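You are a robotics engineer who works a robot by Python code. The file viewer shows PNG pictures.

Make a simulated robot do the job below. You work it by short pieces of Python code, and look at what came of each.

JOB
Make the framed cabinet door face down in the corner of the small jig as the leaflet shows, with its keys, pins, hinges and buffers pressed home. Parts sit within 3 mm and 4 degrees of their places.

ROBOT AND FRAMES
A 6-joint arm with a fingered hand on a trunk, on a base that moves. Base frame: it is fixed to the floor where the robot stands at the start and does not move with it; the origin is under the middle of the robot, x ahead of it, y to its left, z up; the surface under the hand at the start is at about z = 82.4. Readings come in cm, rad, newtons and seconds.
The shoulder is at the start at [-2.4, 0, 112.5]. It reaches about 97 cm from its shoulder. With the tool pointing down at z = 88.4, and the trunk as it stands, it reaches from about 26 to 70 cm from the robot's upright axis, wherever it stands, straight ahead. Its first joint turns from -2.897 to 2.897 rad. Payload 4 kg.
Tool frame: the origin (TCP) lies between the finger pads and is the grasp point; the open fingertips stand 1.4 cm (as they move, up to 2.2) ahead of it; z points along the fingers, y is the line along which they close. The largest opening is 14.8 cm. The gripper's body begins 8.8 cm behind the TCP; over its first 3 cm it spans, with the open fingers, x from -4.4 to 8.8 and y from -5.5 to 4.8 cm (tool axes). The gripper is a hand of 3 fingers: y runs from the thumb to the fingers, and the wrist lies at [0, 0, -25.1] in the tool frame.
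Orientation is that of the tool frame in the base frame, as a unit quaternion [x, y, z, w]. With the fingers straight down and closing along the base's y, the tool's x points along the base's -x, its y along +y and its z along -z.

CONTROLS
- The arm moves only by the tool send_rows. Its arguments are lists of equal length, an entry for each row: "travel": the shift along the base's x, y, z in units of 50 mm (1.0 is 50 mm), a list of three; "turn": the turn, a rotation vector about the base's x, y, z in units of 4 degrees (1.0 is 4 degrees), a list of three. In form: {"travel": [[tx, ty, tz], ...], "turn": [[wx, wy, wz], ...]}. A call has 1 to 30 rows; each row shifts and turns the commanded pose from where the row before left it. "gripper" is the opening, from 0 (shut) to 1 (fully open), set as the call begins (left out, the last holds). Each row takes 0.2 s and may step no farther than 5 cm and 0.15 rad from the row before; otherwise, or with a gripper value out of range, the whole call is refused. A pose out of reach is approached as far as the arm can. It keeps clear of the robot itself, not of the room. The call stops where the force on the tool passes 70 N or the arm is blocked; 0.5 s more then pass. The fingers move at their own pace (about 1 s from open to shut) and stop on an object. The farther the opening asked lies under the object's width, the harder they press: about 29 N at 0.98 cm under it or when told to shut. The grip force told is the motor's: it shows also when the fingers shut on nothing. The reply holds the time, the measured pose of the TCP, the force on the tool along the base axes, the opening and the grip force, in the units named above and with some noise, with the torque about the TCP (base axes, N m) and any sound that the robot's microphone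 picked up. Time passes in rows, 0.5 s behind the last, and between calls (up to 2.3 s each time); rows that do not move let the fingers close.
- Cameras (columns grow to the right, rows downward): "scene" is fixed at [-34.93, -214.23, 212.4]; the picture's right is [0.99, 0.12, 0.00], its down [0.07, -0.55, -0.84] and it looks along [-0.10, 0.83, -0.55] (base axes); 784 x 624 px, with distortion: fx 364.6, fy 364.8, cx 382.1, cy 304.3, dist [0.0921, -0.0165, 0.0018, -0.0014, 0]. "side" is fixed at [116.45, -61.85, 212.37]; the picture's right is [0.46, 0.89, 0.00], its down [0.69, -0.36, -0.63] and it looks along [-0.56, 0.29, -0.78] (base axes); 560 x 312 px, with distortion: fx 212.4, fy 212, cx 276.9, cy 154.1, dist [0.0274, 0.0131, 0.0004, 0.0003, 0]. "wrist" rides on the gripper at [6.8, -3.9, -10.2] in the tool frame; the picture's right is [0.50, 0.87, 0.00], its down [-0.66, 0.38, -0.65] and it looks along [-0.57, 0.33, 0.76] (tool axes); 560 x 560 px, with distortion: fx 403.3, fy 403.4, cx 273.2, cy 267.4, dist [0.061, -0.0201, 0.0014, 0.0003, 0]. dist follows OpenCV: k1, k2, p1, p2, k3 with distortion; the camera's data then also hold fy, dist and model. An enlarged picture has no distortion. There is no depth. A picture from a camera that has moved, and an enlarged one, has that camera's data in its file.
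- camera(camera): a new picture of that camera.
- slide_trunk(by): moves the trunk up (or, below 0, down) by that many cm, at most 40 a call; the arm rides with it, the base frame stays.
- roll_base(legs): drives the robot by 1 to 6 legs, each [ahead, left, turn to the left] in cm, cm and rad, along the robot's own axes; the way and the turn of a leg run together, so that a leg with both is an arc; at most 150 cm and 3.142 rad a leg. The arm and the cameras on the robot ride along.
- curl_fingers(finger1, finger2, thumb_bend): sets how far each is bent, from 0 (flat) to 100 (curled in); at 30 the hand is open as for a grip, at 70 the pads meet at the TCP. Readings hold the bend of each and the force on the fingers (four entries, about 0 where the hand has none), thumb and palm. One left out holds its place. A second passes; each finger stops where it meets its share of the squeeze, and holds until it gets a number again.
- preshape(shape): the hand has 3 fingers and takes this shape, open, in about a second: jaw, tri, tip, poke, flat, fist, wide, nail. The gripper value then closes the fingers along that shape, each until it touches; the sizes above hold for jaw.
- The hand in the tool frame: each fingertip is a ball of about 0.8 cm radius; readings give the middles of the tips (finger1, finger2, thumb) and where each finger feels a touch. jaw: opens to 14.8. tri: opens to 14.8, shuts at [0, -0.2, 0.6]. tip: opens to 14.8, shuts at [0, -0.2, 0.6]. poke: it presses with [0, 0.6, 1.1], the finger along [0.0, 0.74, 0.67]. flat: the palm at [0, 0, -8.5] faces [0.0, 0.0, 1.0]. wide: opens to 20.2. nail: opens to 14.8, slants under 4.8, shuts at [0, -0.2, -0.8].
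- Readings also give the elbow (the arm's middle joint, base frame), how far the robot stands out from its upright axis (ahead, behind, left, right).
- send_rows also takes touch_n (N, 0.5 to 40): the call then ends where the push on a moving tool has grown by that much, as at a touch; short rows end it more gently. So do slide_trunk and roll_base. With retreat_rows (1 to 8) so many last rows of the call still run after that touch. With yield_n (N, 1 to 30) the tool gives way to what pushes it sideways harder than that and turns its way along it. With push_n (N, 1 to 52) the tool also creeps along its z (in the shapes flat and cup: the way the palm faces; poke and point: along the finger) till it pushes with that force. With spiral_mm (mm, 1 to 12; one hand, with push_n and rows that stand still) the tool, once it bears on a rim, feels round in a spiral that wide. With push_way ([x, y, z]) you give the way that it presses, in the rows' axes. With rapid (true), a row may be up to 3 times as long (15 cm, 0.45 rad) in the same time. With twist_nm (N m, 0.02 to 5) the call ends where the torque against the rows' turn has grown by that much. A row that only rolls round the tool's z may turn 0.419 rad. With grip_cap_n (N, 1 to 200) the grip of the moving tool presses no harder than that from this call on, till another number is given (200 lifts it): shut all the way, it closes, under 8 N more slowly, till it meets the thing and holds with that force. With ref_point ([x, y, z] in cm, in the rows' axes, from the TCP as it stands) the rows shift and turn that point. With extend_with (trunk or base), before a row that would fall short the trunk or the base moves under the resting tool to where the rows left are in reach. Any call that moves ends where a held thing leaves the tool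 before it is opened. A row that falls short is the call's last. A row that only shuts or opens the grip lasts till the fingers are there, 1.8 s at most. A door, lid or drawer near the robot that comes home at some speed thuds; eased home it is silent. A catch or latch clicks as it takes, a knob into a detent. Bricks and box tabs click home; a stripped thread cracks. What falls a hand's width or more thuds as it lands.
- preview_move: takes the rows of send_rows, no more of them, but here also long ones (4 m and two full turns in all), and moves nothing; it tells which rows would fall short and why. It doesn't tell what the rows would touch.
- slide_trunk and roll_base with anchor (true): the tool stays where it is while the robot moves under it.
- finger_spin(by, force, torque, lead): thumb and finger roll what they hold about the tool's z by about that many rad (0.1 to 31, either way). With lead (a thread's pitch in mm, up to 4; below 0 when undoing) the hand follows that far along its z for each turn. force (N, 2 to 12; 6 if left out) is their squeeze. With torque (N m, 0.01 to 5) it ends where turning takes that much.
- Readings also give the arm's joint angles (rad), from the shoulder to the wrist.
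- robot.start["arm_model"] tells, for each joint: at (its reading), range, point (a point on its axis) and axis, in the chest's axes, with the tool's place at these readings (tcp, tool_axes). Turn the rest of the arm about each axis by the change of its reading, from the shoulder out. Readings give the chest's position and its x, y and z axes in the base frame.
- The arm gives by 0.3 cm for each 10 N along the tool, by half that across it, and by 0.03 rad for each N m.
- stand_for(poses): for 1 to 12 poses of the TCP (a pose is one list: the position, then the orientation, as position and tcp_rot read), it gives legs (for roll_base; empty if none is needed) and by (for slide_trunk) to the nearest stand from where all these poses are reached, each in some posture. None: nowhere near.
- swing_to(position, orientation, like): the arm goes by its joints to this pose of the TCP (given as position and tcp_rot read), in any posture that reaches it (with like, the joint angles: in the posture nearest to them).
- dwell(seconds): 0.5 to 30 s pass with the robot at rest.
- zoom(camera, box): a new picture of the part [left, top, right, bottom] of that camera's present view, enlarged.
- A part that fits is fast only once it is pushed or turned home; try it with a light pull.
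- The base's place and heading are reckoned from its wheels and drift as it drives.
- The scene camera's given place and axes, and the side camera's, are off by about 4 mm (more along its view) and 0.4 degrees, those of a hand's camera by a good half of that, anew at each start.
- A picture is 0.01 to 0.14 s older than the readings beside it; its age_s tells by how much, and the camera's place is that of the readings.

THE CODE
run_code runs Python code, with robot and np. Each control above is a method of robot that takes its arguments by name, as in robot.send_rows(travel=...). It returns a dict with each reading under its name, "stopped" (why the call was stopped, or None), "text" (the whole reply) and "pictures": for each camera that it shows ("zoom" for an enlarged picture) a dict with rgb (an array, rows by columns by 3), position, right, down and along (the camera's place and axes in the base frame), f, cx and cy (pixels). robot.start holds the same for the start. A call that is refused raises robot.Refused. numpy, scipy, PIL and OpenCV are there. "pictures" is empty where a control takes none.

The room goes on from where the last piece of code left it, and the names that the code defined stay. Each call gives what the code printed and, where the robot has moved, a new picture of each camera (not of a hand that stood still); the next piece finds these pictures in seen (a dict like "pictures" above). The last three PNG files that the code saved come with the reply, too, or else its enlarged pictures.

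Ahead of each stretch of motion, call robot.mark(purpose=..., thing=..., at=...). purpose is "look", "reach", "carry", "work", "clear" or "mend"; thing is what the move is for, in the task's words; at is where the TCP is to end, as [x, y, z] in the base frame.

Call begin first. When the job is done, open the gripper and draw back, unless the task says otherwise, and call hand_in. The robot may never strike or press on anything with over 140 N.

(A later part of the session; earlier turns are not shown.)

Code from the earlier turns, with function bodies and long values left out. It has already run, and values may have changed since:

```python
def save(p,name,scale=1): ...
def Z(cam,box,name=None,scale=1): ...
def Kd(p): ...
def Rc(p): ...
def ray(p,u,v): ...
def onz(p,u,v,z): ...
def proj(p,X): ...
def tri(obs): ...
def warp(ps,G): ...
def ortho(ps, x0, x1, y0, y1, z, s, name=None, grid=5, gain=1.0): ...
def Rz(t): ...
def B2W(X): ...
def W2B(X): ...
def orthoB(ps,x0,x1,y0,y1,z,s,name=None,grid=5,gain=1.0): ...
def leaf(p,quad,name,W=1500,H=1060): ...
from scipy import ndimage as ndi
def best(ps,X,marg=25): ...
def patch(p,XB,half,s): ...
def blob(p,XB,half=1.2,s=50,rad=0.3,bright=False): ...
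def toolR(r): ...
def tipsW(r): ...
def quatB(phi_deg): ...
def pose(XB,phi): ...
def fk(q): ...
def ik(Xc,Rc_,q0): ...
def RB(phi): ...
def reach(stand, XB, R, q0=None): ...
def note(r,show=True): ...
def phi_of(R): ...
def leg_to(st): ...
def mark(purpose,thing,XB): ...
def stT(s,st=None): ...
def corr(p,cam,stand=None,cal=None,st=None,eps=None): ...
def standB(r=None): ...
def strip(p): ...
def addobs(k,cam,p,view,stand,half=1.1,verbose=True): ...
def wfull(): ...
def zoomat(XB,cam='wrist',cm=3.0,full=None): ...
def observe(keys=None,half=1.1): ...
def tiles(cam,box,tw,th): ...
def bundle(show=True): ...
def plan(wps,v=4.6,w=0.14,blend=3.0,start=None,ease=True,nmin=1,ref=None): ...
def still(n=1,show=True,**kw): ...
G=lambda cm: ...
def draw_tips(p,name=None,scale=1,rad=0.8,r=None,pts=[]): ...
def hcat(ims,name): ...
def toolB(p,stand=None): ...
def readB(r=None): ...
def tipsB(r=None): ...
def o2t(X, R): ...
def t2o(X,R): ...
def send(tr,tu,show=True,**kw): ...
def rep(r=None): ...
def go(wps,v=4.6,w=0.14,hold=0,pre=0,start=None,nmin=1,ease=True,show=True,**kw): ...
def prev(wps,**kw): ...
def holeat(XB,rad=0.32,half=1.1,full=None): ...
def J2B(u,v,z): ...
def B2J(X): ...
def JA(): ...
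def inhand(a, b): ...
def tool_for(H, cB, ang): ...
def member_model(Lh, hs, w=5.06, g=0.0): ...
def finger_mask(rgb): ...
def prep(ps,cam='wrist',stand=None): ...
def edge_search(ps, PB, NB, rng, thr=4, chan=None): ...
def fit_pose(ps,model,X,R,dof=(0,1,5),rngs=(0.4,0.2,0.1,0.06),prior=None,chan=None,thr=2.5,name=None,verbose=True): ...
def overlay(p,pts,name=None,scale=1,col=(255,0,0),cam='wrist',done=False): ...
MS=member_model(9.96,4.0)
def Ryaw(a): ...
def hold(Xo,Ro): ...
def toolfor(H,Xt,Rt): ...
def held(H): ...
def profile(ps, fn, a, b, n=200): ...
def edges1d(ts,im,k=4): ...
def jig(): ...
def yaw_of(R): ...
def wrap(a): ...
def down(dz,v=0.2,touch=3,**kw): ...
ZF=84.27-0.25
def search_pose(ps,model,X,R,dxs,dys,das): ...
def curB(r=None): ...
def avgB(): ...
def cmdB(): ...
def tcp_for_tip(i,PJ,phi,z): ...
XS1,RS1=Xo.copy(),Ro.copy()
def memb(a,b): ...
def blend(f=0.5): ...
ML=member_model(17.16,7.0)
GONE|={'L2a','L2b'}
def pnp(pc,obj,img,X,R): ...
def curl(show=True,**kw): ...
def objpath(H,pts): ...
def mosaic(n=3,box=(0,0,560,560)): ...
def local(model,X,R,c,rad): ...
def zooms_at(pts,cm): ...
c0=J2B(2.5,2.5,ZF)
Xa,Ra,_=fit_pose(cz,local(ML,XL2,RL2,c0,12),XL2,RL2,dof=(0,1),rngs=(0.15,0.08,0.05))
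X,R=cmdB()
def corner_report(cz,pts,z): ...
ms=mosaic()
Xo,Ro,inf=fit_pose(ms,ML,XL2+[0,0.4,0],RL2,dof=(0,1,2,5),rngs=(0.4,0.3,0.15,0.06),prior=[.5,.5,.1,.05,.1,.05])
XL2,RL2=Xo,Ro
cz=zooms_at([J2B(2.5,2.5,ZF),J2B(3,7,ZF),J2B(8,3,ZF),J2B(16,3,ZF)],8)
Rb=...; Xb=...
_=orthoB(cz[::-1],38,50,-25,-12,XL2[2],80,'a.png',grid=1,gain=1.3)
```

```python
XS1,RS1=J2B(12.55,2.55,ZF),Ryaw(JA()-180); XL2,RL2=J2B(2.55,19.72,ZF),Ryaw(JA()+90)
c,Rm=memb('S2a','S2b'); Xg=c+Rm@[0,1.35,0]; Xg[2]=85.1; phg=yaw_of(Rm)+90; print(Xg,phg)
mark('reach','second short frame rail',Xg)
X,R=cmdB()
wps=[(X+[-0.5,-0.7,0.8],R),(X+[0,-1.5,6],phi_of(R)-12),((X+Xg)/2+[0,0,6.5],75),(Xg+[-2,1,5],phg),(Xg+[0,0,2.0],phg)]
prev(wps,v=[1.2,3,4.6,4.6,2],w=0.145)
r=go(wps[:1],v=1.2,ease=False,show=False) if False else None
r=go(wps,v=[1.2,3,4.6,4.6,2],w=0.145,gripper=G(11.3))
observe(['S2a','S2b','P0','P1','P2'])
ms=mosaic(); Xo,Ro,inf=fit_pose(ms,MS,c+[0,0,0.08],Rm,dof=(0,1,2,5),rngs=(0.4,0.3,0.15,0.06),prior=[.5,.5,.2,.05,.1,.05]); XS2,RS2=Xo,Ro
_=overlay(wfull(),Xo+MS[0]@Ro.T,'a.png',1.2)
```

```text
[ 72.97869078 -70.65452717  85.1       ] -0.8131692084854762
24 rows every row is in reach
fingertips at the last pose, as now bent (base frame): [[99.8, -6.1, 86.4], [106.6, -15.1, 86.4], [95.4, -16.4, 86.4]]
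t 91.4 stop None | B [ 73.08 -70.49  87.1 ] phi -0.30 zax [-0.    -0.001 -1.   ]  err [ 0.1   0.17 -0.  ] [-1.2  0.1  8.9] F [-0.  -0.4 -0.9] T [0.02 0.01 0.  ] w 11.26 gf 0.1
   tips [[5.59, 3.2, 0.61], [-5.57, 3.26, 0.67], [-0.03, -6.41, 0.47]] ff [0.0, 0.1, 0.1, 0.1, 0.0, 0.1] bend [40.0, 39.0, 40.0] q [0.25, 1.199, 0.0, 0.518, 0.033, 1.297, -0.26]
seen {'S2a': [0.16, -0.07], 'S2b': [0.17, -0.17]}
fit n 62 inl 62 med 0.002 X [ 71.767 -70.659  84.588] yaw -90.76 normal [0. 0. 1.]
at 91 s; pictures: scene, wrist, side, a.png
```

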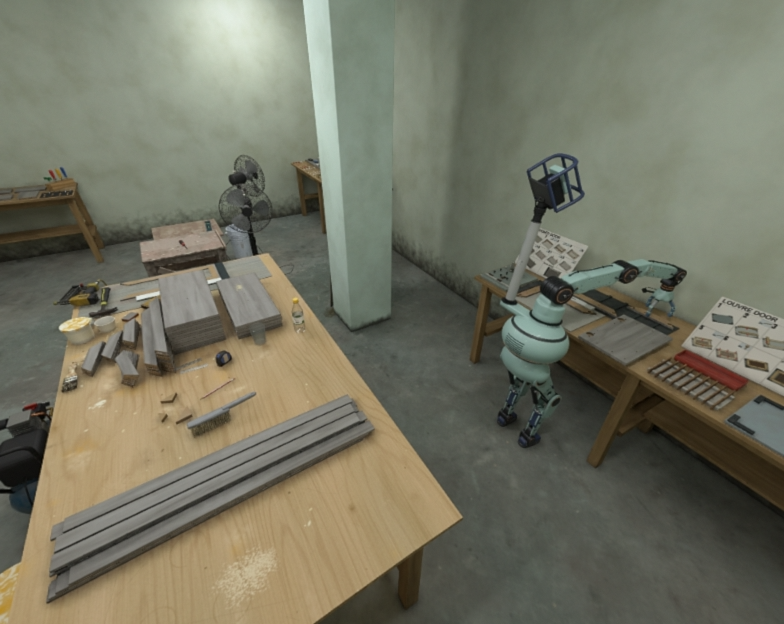

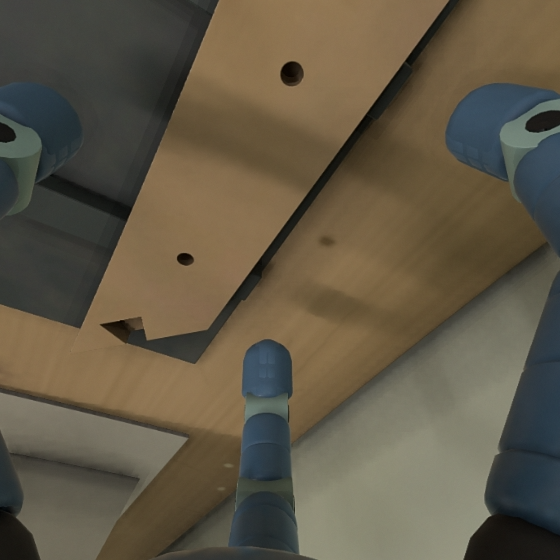

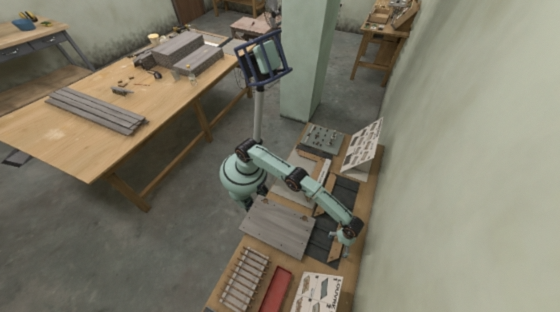

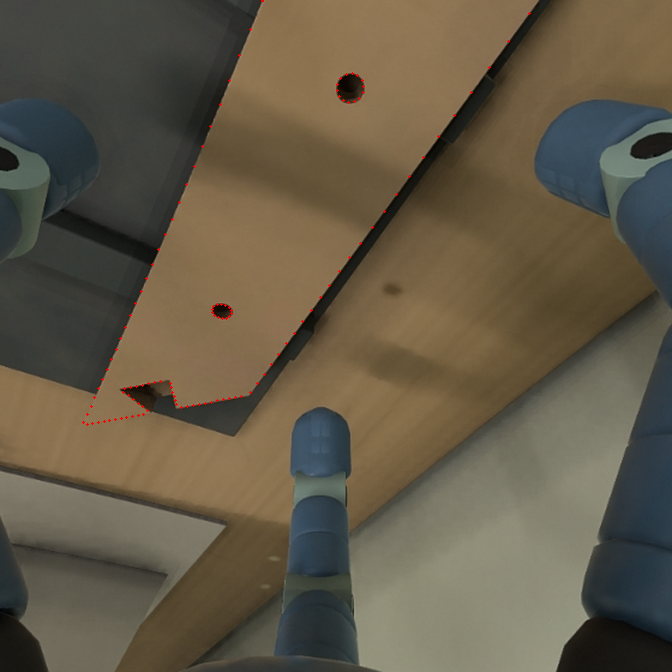

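```python
blend(0.6)
Xg=XS2+RS2@[0,1.5,0]; Xg[2]=85.1; phg=yaw_of(RS2)+90
r=go([(Xg,phg)],v=0.8,gripper=G(9.4),pre=0)
r=curl(finger1=59,finger2=59,thumb_bend=62)
GONE|={'S2a','S2b'}
ms=mosaic(); Xo,Ro,inf=fit_pose(ms,MS,XS2,RS2,dof=range(6),rngs=(0.6,0.4,0.3,0.15,0.06),prior=[.5,.5,.2,.05,.1,.05]); H=hold(Xo,Ro); print(H)
_=overlay(wfull(),Xo+MS[0]@Ro.T,'a.png',1.2)
```

```text
t 92.7 stop None | B [ 73.25 -70.46  85.01] phi -0.79 zax [ 0.    -0.001 -1.   ]  err [-0.02  0.22 -0.09] [-0.8 -0.2 -0.5] F [-0.2 -1.  -0.4] T [-0.02  0.03 -0.01] w 8.88 gf 0.1
   tips [[4.37, 2.52, 0.66], [-4.37, 2.56, 0.59], [-0.05, -5.39, 0.58]] ff [0.0, 0.0, 0.1, 0.0, 0.1, 0.1] bend [47.0, 47.0, 45.0] q [0.25, 1.258, 0.0, 0.45, 0.033, 1.304, -0.251]
t 93.8 stop None | B [ 73.48 -70.64  85.45] phi -0.77 zax [ 0.003 -0.002 -1.   ]  err [0.21 0.03 0.35] [-1.6 -2.7 -0.1] F [-1.4  0.   6.1] T [-0.07  0.02  0.02] w 5.35 gf 15.7
   tips [[3.11, 2.24, 0.7], [-3.17, 2.13, 0.76], [-0.05, -3.86, 1.02]] ff [6.1, 8.7, 0.0, 0.0, 16.0, 0.1] bend [53.0, 53.0, 58.0] q [0.25, 1.253, 0.0, 0.454, 0.031, 1.304, -0.251]
   >> mean force: [-0.73, -0.99, 3.0]
   >> touch: [[3.04, 1.72, 0.96], [-3.16, 1.67, 1.07], [-0.09, -3.4, 0.99]]
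fit n 20 inl 19 med 0.002 X [ 72.055 -70.672  84.896] yaw -90.20 normal [-2.000e-04 -1.020e-02  9.999e-01]
(array([-0.04582123, -1.42603035,  0.55154369]), array([[-0.99988251,  0.00987089, -0.01172676],
       [ 0.00984019,  0.99994801,  0.00267272],
       [ 0.01175254,  0.00255701, -0.99992766]]))
at 94 s; pictures: scene, wrist, side, a.png
```

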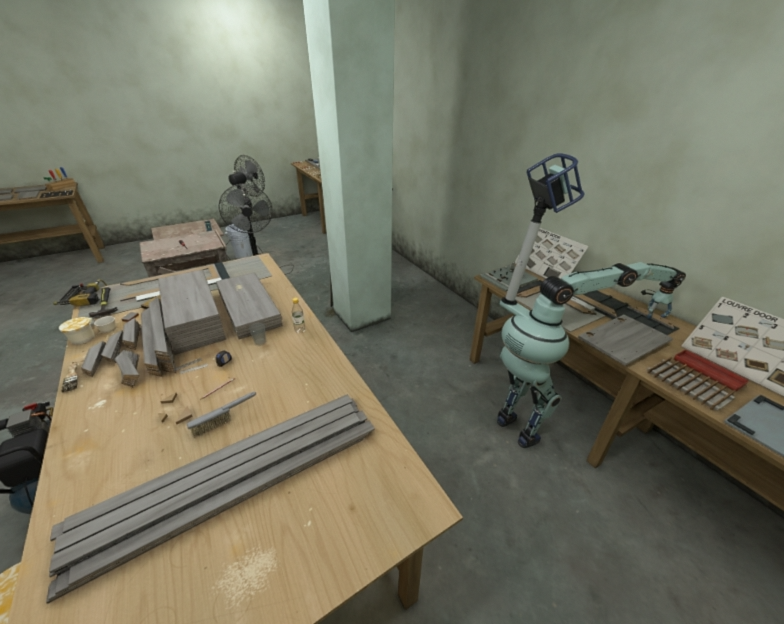

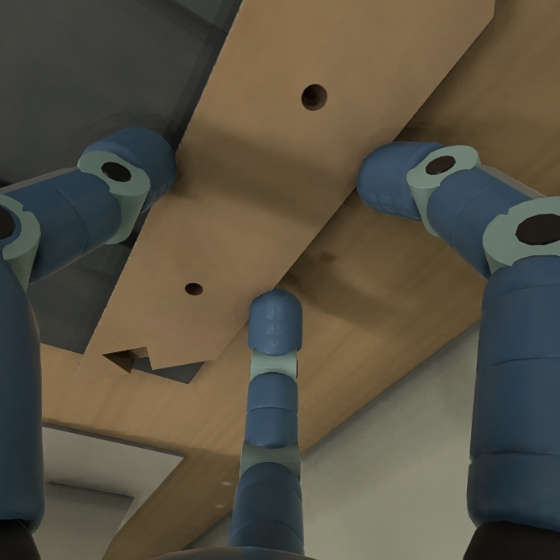

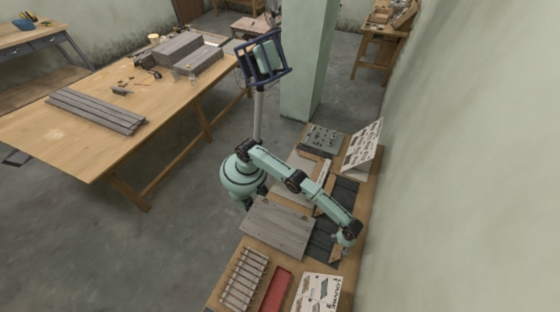

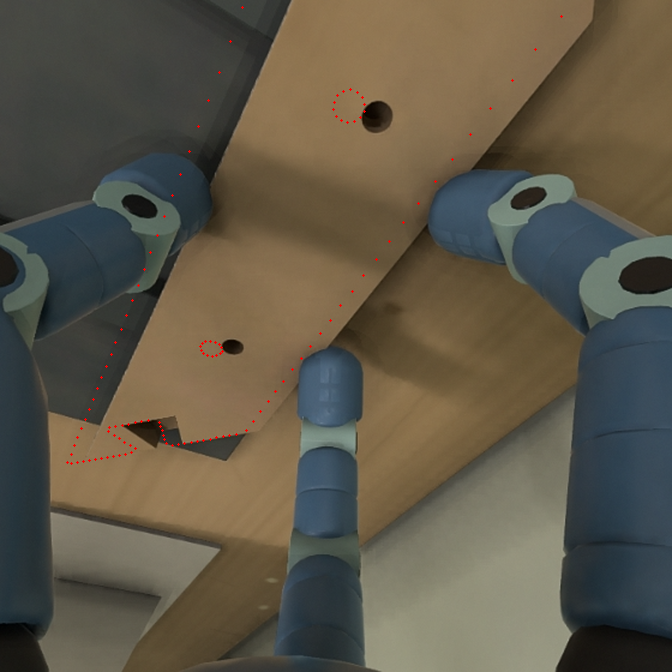

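```python
def fit_member(ms,model,hs,X,R,dof=range(6),half=1.4,prior=[.5,.5,.3,.05,.1,.05],verbose=True):
    X=np.array(X,float); hh=[]
    for s in (hs,-hs):
        P=X+R@[s,0,0]; p=best(ms,B2W(P),40); b=None if p is None else blob(p,P,half=half,rad=0.32)
        hh.append(b[0] if (b is not None and b[2]>12 and abs(b[1]-0.64)<0.14) else None)
    if hh[0] is not None and hh[1] is not None:
        d=hh[0]-hh[1]; R=Ryaw(np.degrees(np.arctan2(d[1],d[0]))-yaw_of(R))@R; X=(hh[0]+hh[1])/2
    elif hh[0] is not None: X=hh[0]-R@[hs,0,0]
    elif hh[1] is not None: X=hh[1]+R@[hs,0,0]
    return fit_pose(ms,model,X,R,dof=dof,rngs=(0.5,0.3,0.15,0.08,0.06),prior=prior,verbose=verbose)
Xo,Ro,inf=fit_member(ms,MS,4,XS2+[0.9,0,0],RS2); H=hold(Xo,Ro); print(H)
_=overlay(wfull(),Xo+MS[0]@Ro.T,'a.png',1.2)
```

```text
fit n 73 inl 73 med 0.002 X [ 72.699 -70.663  84.529] yaw -90.93 normal [-0.0051 -0.0037  1.    ]
(array([-0.02805821, -0.78397431,  0.91959578]), array([[-0.99998225, -0.00277248, -0.00527277],
       [-0.00276016,  0.99999344, -0.00234209],
       [ 0.00527923, -0.00232749, -0.99998335]]))
at 94 s; pictures: a.png
```

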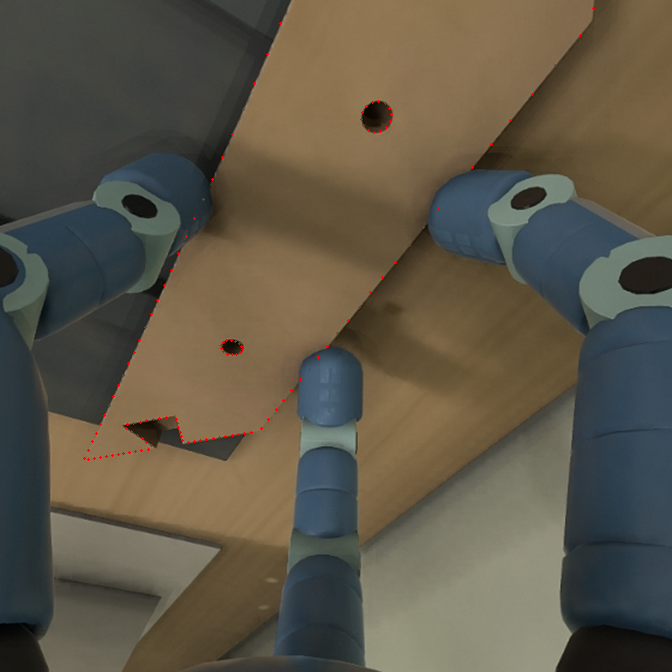

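```python
X,R=cmdB()
mark('mend','second short frame rail',X+[0.1,0,-0.55])
r=curl(thumb_bend=49)
r=go([(X+[0.15,-0.15,-0.5],R)],v=0.3,ease=False)
r=curl(thumb_bend=62)
ms=mosaic(); Xo,Ro,inf=fit_member(ms,MS,4,Xo,Ro); H=hold(Xo,Ro); print(H)
_=overlay(wfull(),Xo+MS[0]@Ro.T,'a.png',1.2)
```

```text
t 94.7 stop None | B [ 73.35 -70.62  85.2 ] phi -0.83 zax [-0.    -0.001 -1.   ]  err [0.08 0.06 0.1 ] [-1.   0.1 -1.2] F [ 0.3  0.3 -1.1] T [0.02 0.02 0.04] w 5.97 gf 0.1
   tips [[2.74, 1.21, 0.74], [-2.38, 0.72, 0.69], [0.01, -5.71, 0.89]] ff [0.0, 0.4, 0.0, 0.0, 0.0, 0.0] bend [58.0, 61.0, 49.0] q [0.25, 1.258, 0.0, 0.45, 0.033, 1.304, -0.251]
   >> mean force: [0.22, -0.47, 2.02]
   >> touch: [-, [-2.36, -0.04, 0.72], -]
t 95.5 stop None | B [ 73.38 -70.68  84.82] phi -0.86 zax [-0.002 -0.003 -1.   ]  err [-0.04  0.15  0.22] [-2.7  2.  -1.7] F [-1.  -0.   3.3] T [ 0.01  0.12 -0.01] w 5.49 gf 4.4
   tips [[2.56, 1.23, 0.65], [-2.37, 0.81, 0.78], [0.01, -5.45, 0.77]] ff [2.2, 1.4, 0.1, 0.0, 4.5, 0.1] bend [59.0, 61.0, 49.0] q [0.25, 1.285, 0.0, 0.407, 0.031, 1.323, -0.251]
   >> touch: [[2.59, 0.51, 0.71], [-2.29, 0.21, 0.67], [-0.03, -4.74, 0.82]]
t 96.4 stop None | B [ 73.38 -70.71  84.85] phi -0.86 zax [-0.001 -0.003 -1.   ]  err [-0.04  0.12  0.25] [-2.6  1.4 -1.7] F [-1.2 -0.2  4.4] T [-0.03  0.1  -0.02] w 5.27 gf 14.9
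   tips [[2.46, 1.56, 0.82], [-2.4, 1.31, 0.71], [0.05, -4.73, 0.92]] ff [7.7, 6.6, 0.0, 0.0, 15.7, 0.1] bend [58.0, 59.0, 54.0] q [0.25, 1.285, 0.0, 0.408, 0.033, 1.323, -0.251]
   >> mean force: [-1.26, -0.76, 3.19]
   >> touch: [[2.54, 1.16, 0.78], [-2.42, 0.86, 0.68], [-0.03, -4.17, 0.94]]
fit n 10 inl 6 med 0.007 X [ 72.109 -70.906  84.587] yaw -90.16 normal [ 0.0108 -0.045   0.9989]
(array([-0.21277881, -1.26512124,  0.26828849]), array([[-0.99879134,  0.01278021, -0.04746071],
       [ 0.01231321,  0.99987298,  0.01011907],
       [ 0.04758401,  0.00952245, -0.99882185]]))
at 96 s; pictures: scene, wrist, side, a.png
```

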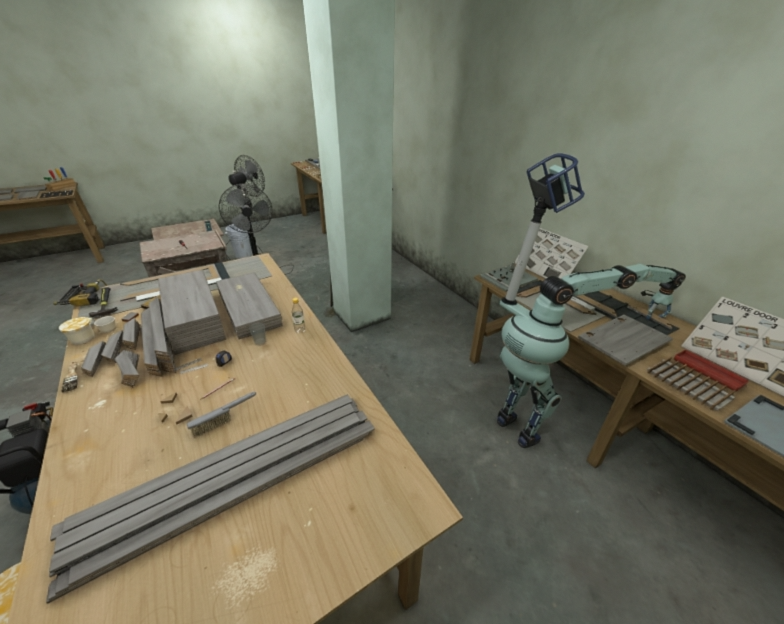

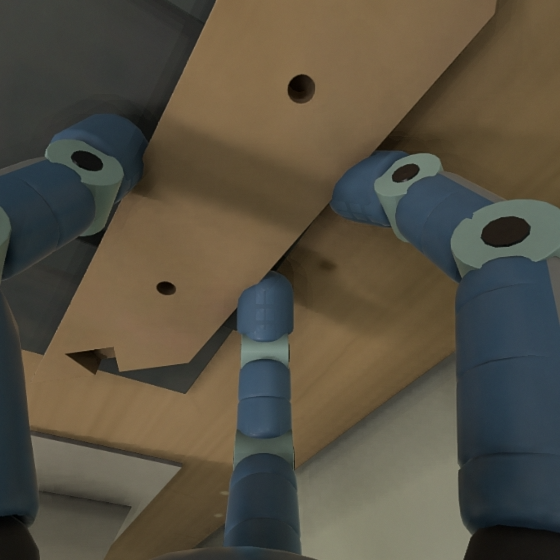

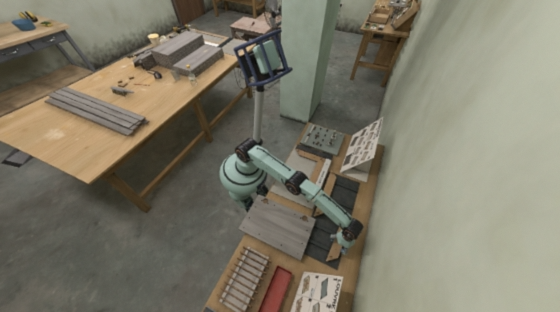

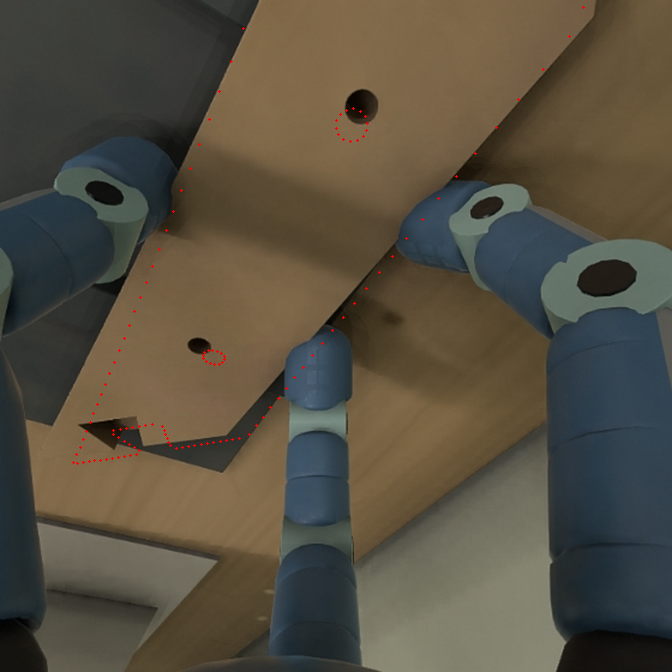

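```python
def find_hole(P,rad=0.32,half=2.2,full=None):
    full=full or wfull(); pc=corr(full,'wrist'); im,G_=patch(pc,np.array(P,float),half,25); g=im.astype(float).mean(2); valid=ndi.binary_erosion(g>0,iterations=int(rad*25*2),border_value=1)
    r=rad*25; yy,xx=np.mgrid[-int(2*r):int(2*r)+1,-int(2*r):int(2*r)+1]; d=np.hypot(xx,yy)
    inner=ndi.maximum_filter(g,footprint=d<r*0.6); ring=ndi.minimum_filter(g,footprint=(d>r*1.4)&(d<r*1.9)); sc=np.where(valid,ring-inner,-99)
    i,j=np.unravel_index(sc.argmax(),sc.shape); return G_[i,j].copy() if sc[i,j]>6 else None
def fit_member(ms,model,hs,X,R,dof=range(6),half=2.2,prior=[.5,.5,.3,.05,.1,.05],verbose=True):
    X=np.array(X,float); full=wfull(); hh=[find_hole(X+R@[s,0,0],half=half,full=full) for s in (hs,-hs)]
    if hh[0] is not None and hh[1] is not None:
        d=hh[0]-hh[1]; R=Ryaw(np.degrees(np.arctan2(d[1],d[0]))-yaw_of(R))@R; X=(hh[0]+hh[1])/2
    elif hh[0] is not None: X=hh[0]-R@[hs,0,0]
    elif hh[1] is not None: X=hh[1]+R@[hs,0,0]
    return fit_pose(ms,model,X,R,dof=dof,rngs=(0.4,0.3,0.15,0.08,0.06),prior=prior,verbose=verbose)
Xo,Ro,inf=fit_member(ms,MS,4,[71.9,-70.6,84.53],Ryaw(-92)); H=hold(Xo,Ro); print(H)
assert inf['inl']>50
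y0=yaw_of(Ro); Xe=J2B(12.9,37.4,ZF+1.6); ye=JA()
Rl=Ryaw(y0)
pts=[(Xo+[-1,0,2.5],Rl),(Xo+[-4,1.5,5.5],Ryaw(y0+5))]
for f in (0.5,1.0):
    c=(1-f)*(Xo+[-4,1.5,5.5])+f*(Xe+[1,0,4.0]); pts.append((c,Ryaw(y0+5+f*(ye-y0-5))))
pts.append((Xe,Ryaw(ye)))
wps=objpath(H,pts); print(wps[-1][0],phi_of(wps[-1][1]))
vv=[1.2,3,4.4,4.4,1.8]; prev(wps,v=vv,w=0.145)
mark('carry','second short frame rail',wps[-1][0]-[0,0,1.6])
r=go(wps,v=vv,w=0.145)
ms=mosaic(); Xo,Ro,inf=fit_member(ms,MS,4,*held(H)); H=hold(Xo,Ro); print(H,B2J(Xo))
Xa,Ra,_=fit_pose(ms,ML,XL2+[0,0,0.08],RL2,dof=(0,1,2,5),rngs=(0.4,0.3,0.15,0.06),prior=[.5,.5,.1,.05,.1,.003]); print(B2J(Xa))
_=overlay(wfull(),np.r_[Xo+MS[0]@Ro.T,Xa+ML[0]@Ra.T],'a.png',1.5)
```

```text
fit n 66 inl 66 med 0.002 X [ 71.843 -70.553  84.532] yaw -94.46 normal [-0.0063  0.0026  1.    ]
(array([ 0.1358163 , -1.53622504,  0.32280551]), array([[-9.98027824e-01, -6.27729637e-02, -1.00257209e-04],
       [-6.27703433e-02,  9.97998432e-01, -7.68167516e-03],
       [ 5.82260757e-04, -7.66023061e-03, -9.99970488e-01]]))
[ 34.56165177 -50.213972    85.93100882] 93.89165476733112
19 rows every row is in reach
fingertips at the last pose, as now bent (base frame): [[54.8, -19.7, 85.0], [58.6, -16.8, 85.1], [60.7, -22.9, 85.0]]
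t 100.7 stop None | B [ 34.55 -50.1   86.01] phi 94.04 zax [-0.    -0.009 -1.   ]  err [-0.01  0.11  0.08] [-1.2  0.8  2.6] F [ 0.2  0.3 -1.2] T [ 0.04 -0.02 -0.04] w 5.26 gf 14.1
   tips [[2.56, 1.59, 0.83], [-2.46, 1.47, 0.85], [0.05, -4.73, 0.92]] ff [7.5, 6.6, 0.0, 0.1, 14.1, 0.1] bend [58.0, 59.0, 54.0] q [-0.087, 0.337, 0.0, 2.477, -0.098, 0.197, -1.471]
   >> touch: [[2.48, 1.08, 0.8], [-2.44, 0.73, 0.84], [0.03, -4.28, 0.94]]
fit n 61 inl 61 med 0.004 X [ 34.538 -51.609  85.639] yaw 0.64 normal [0.0109 0.0073 0.9999]
(array([ 0.11518736, -1.50040958,  0.38466398]), array([[-0.99819399, -0.05912835, -0.01061009],
       [-0.05910767,  0.99824906, -0.00225281],
       [ 0.01072472, -0.0016216 , -0.99994117]])) [12.89220709 37.25122081 85.63938827]
fit n 27 inl 27 med 0.001 X [ 44.64  -34.05   84.138] yaw 90.36 normal [0. 0. 1.]
[ 2.70039695 19.74363211 84.13770539]
at 101 s; pictures: scene, wrist, side, a.png
```

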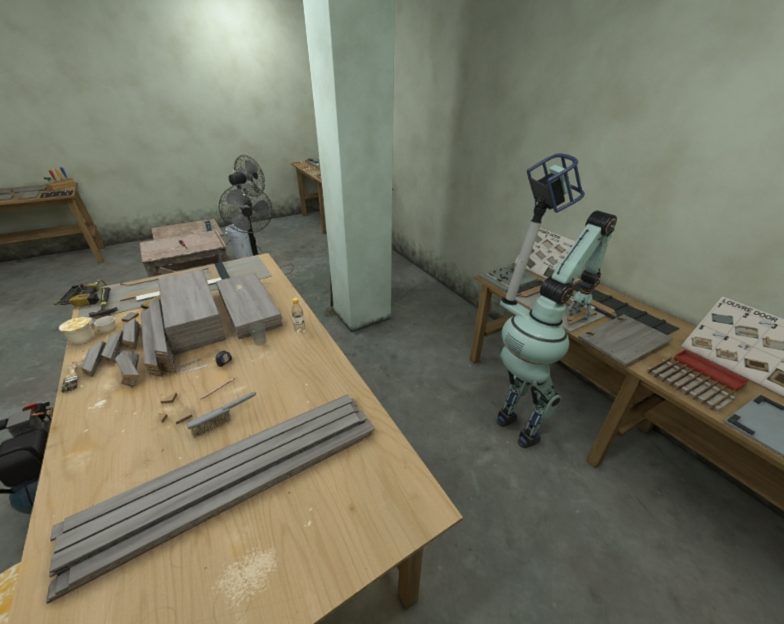

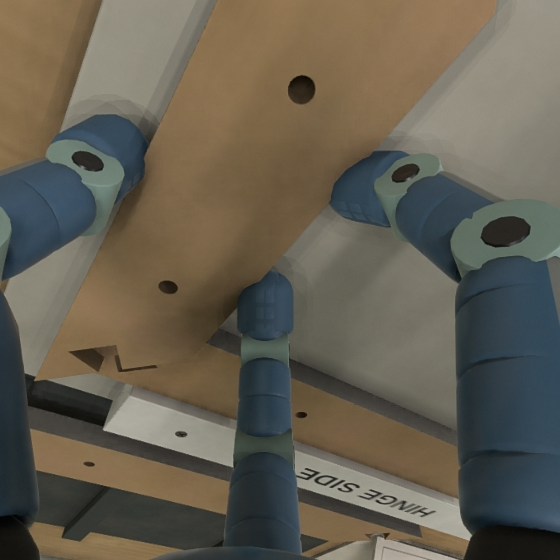

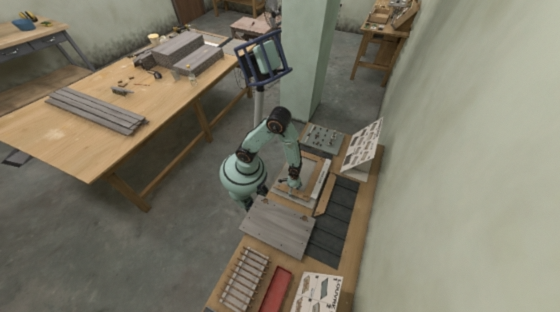

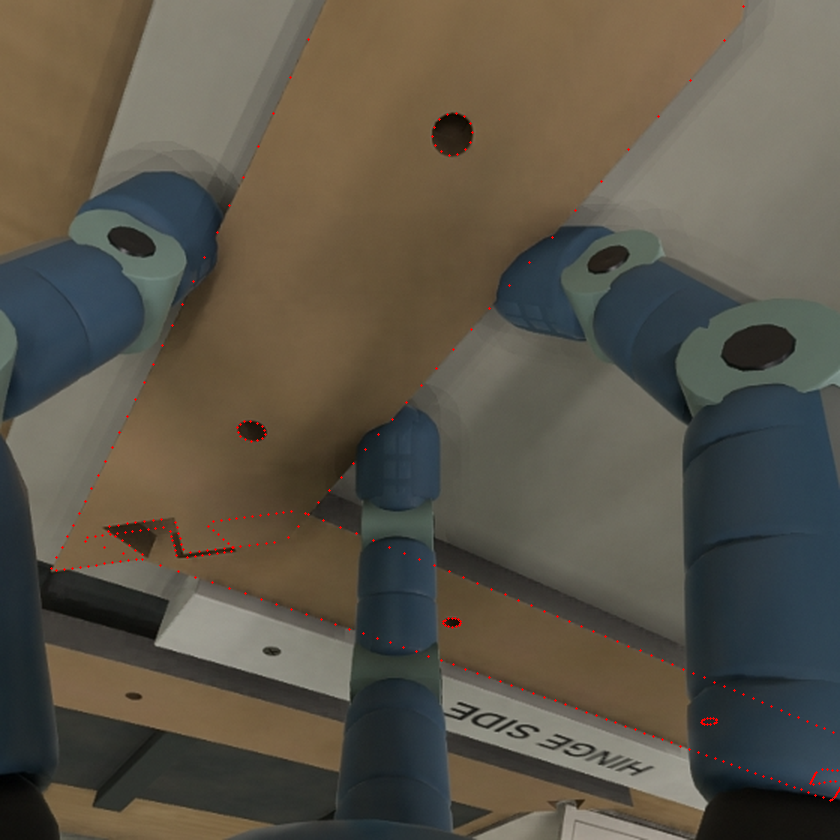

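```python
def shift_obj(Xo,Ro,Xt,Rt,**kw):
    # relative move of the commanded pose that takes the held thing from (Xo,Ro) to (Xt,Rt)
    Xc,Rc_=cmdB(); Xm,_=curB(); D=Rt@Ro.T
    return go([(Xc+(np.array(Xt)+D@(Xm-Xo)-Xm),D@Rc_)],**kw)
def rel(Xa,Ra,Xb):
    return Ra.T@(Xb-Xa)
Xt=Xa+Ra@[-17.33,10.10,0.35]; Rt=Ryaw(yaw_of(Ra)-90)
r=shift_obj(Xo,Ro,Xt,Rt,v=0.45,hold=1)
ms=mosaic(); Xo,Ro,inf=fit_member(ms,MS,4,*held(H)); H=hold(Xo,Ro); print(H,B2J(Xo))
Xa,Ra,_=fit_pose(ms,ML,Xa,Ra,dof=(0,1,2,5),rngs=(0.3,0.15,0.06),prior=[.5,.5,.1,.05,.1,.003]); print(B2J(Xa),rel(Xa,Ra,Xo),yaw_of(Ro)-yaw_of(Ra)+90)
_=overlay(wfull(),np.r_[Xo+MS[0]@Ro.T,Xa+ML[0]@Ra.T],'a.png',1.5)
```

```text
t 101.8 stop None | B [ 34.73 -50.12  84.64] phi 93.53 zax [ 0.01  -0.005 -1.   ]  err [ 0.05 -0.07 -0.15] [-4.3  1.2 -1.2] F [-0.5 -0.4  0. ] T [0.03 0.01 0.01] w 5.26 gf 14.7
   tips [[2.56, 1.59, 0.83], [-2.46, 1.47, 0.85], [0.05, -4.73, 0.92]] ff [7.5, 6.6, 0.0, 0.1, 14.1, 0.0] bend [58.0, 59.0, 54.0] q [-0.084, 0.379, 0.0, 2.478, -0.106, 0.143, -1.456]
   >> touch: [[2.53, 1.15, 0.79], [-2.43, 0.75, 0.8], [0.03, -4.2, 0.87]]
fit n 64 inl 63 med 0.004 X [ 34.708 -51.619  84.259] yaw 0.16 normal [8.0e-04 6.2e-03 1.0e+00]
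(array([ 0.11536752, -1.49507662,  0.38495435]), array([[-9.98211394e-01, -5.87396422e-02, -1.11190715e-02],
       [-5.87528775e-02,  9.98272165e-01,  8.67152769e-04],
       [ 1.10489371e-02,  1.51888817e-03, -9.99937791e-01]])) [12.72165977 37.26197573 84.25948478]
fit n 32 inl 32 med 0.003 X [ 44.528 -34.161  84.115] yaw 90.46 normal [0. 0. 1.]
[ 2.81242787 19.85403156 84.11521698] [-17.37865784   9.96050446   0.1442678 ] -0.29709817504624425
at 102 s; pictures: scene, wrist, side, a.png
```

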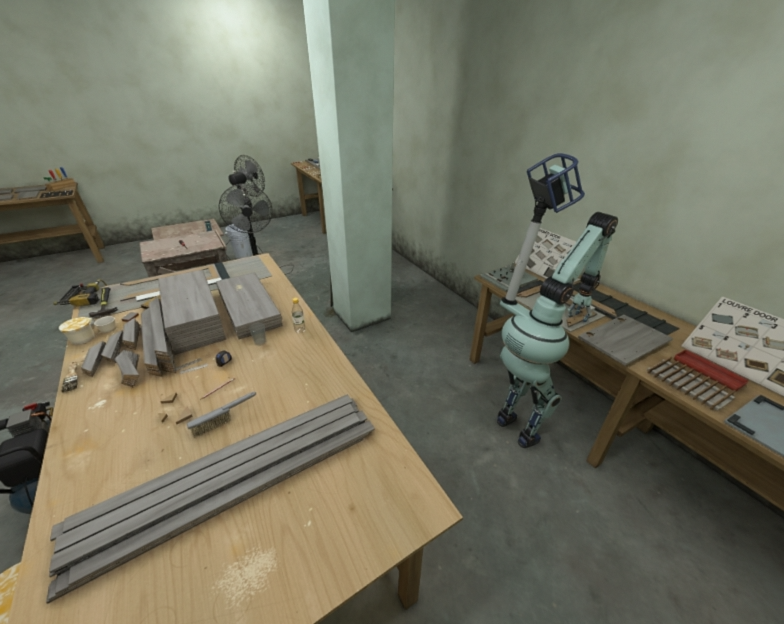

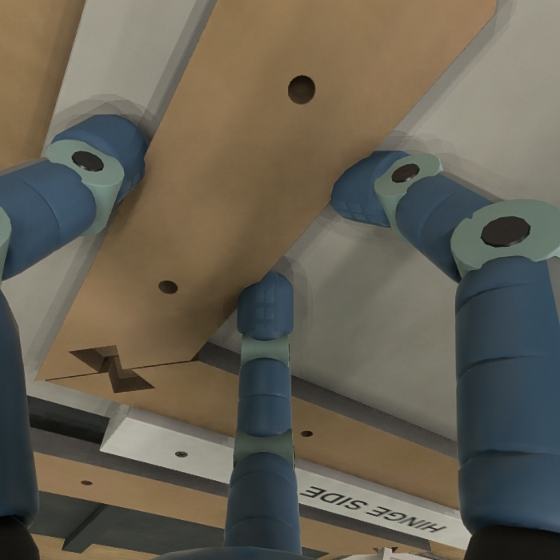

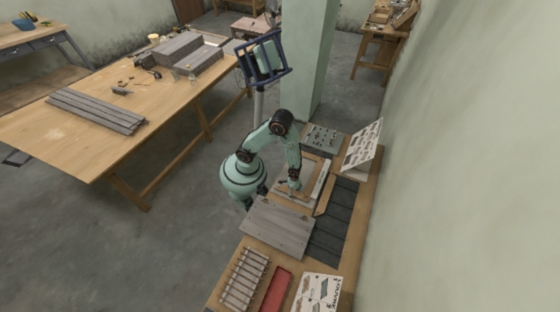

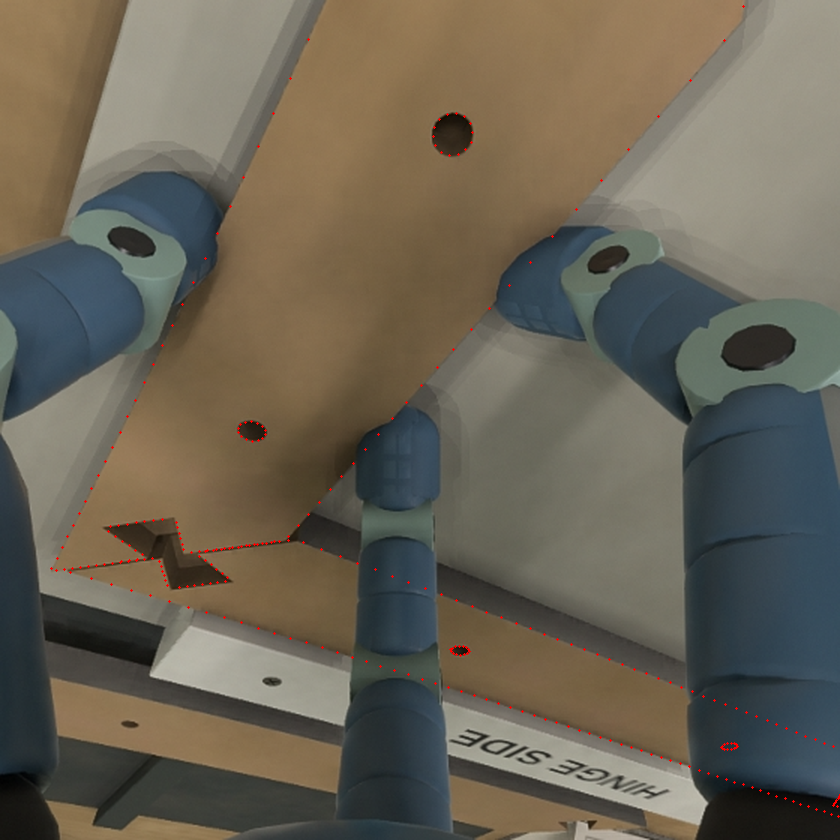

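```python
Xt=Xa+Ra@[-17.28,10.04,0.16]; Rt=Ryaw(yaw_of(Ra)-90)@Ryaw(-yaw_of(Ro))@Ro
r=shift_obj(Xo,Ro,Xt,Rt,v=0.45,hold=1)
ms=mosaic(); Xo,Ro,inf=fit_member(ms,MS,4,*held(H)); H=hold(Xo,Ro)
Xa,Ra,_=fit_pose(ms,ML,Xa,Ra,dof=(0,1,2,5),rngs=(0.3,0.15,0.06),prior=[.5,.5,.1,.05,.1,.003]); print(B2J(Xa),rel(Xa,Ra,Xo),yaw_of(Ro)-yaw_of(Ra)+90)
```

```text
t 102.3 stop None | B [ 34.76 -49.99  84.7 ] phi 94.15 zax [ 0.012 -0.002 -1.   ]  err [ 0.18 -0.03 -0.11] [-2.  -0.5  4.3] F [ 0.  -1.  -1.3] T [-0.01  0.04  0.03] w 5.26 gf 13.6
   tips [[2.56, 1.59, 0.83], [-2.46, 1.47, 0.85], [0.05, -4.73, 0.92]] ff [7.5, 6.6, 0.0, 0.1, 14.1, 0.0] bend [58.0, 59.0, 54.0] q [-0.086, 0.379, 0.0, 2.48, -0.108, 0.14, -1.461]
   >> touch: [[2.54, 1.13, 0.77], [-2.39, 0.78, 0.76], [0.01, -4.25, 0.87]]
fit n 70 inl 66 med 0.003 X [ 34.765 -51.482  84.318] yaw 0.84 normal [3.0e-04 6.7e-03 1.0e+00]
fit n 22 inl 22 med 0.002 X [ 44.669 -34.01   84.181] yaw 90.50 normal [0. 0. 1.]
[ 2.6709226  19.70323372 84.18101117] [-17.38636377  10.05519993   0.13735955] 0.3396377435221609
at 102 s; pictures: scene, wrist, side, 779_zoom.png, 780_zoom.png, 781_zoom.png
```

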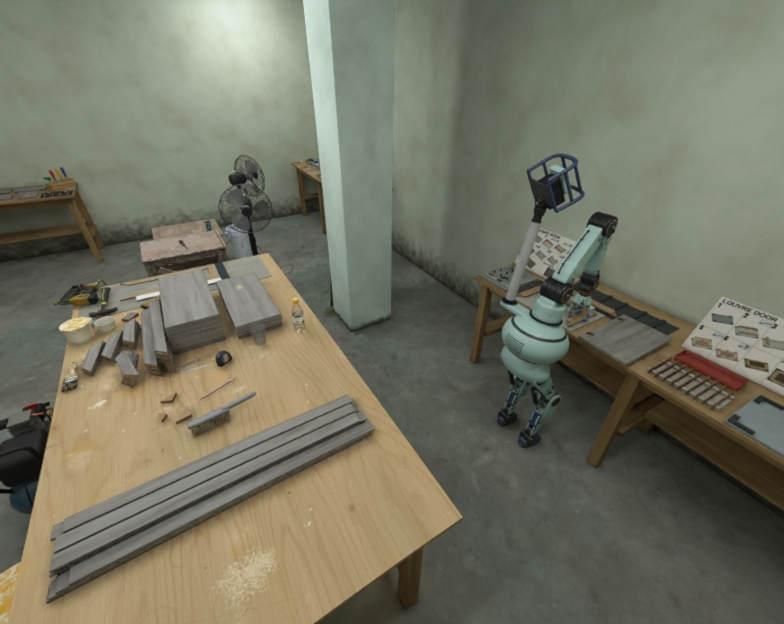

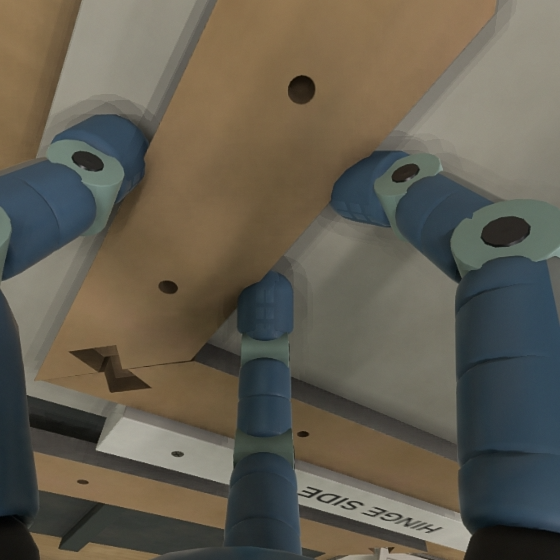

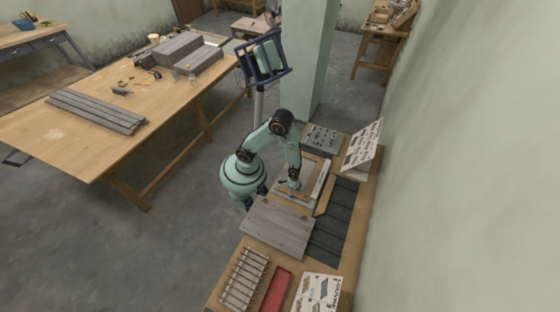

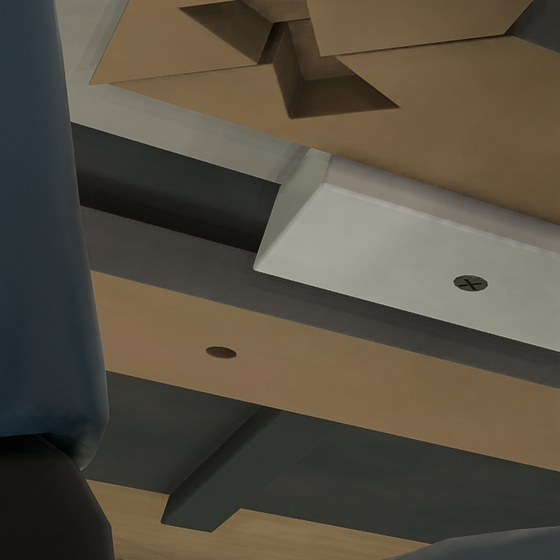

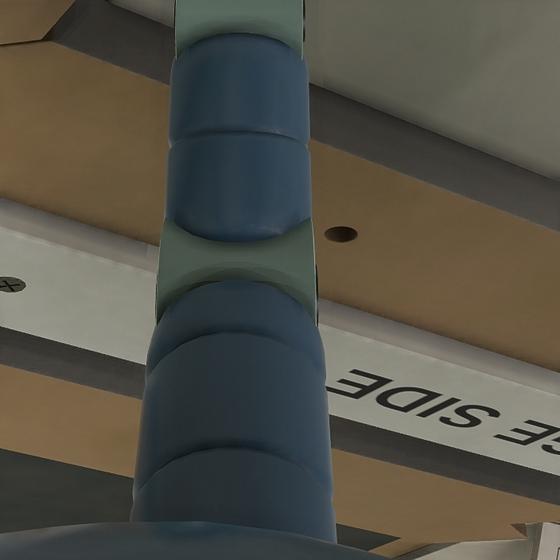

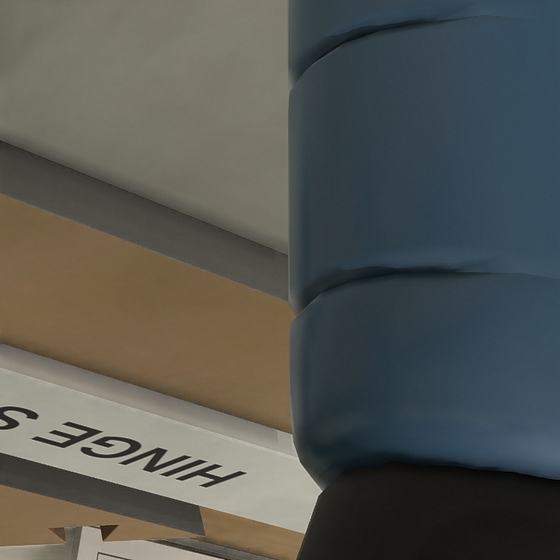

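```python
X,R=cmdB()
mark('clear','second short frame rail',X+[0,0,3])
r=go([(X+[0,0,3.0],R)],v=1.0,gripper=G(9.6),pre=2)
ms=mosaic(); 
Xa,Ra,_=fit_pose(ms,ML,Xa,Ra,dof=(0,1,2,5),rngs=(0.3,0.15,0.06),prior=[.5,.5,.1,.05,.1,.003])
Xo,Ro,inf=fit_member(ms,MS,4,np.r_[Xo[:2],Xa[2]],Ryaw(yaw_of(Ro)),dof=(0,1,2,5)); print(B2J(Xa),rel(Xa,Ra,Xo),yaw_of(Ro)-yaw_of(Ra)+90)
observe(['f1','f2','L1a','L1b'])
_=overlay(wfull(),np.r_[Xo+MS[0]@Ro.T,Xa+ML[0]@Ra.T],'a.png',1.5)
save(zoomat(J2B(2.5,37,ZF),cm=8),'b.png')
```

```text
t 104.9 stop None | B [ 34.64 -49.81  87.7 ] phi 94.11 zax [ 0.012 -0.005 -1.   ]  err [ 0.05  0.14 -0.11] [-4.2 -0.2  3.8] F [ 0.   0.4 -0.9] T [ 0.   -0.01  0.04] w 9.74 gf 0.2
   tips [[4.89, 2.83, 0.6], [-4.89, 2.79, 0.66], [0.02, -5.73, 0.54]] ff [0.0, 0.0, 0.1, 0.1, 0.0, 0.0] bend [44.0, 44.0, 44.0] q [-0.093, 0.276, 0.0, 2.487, -0.07, 0.237, -1.492]
fit n 58 inl 58 med 0.001 X [ 44.737 -33.95   84.086] yaw 90.42 normal [0. 0. 1.]
fit n 78 inl 78 med 0.001 X [ 34.757 -51.49   84.018] yaw 1.05 normal [0. 0. 1.]
[ 2.60252221 19.64366836 84.08574715] [-17.46788809  10.10700804  -0.06742884] 0.6368001285863301
seen {'f2': [0.09, 0.16], 'L1a': [-0.73, -0.8], 'L1b': [0.09, 0.16]}
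at 105 s; pictures: scene, wrist, side, a.png, b.png
```

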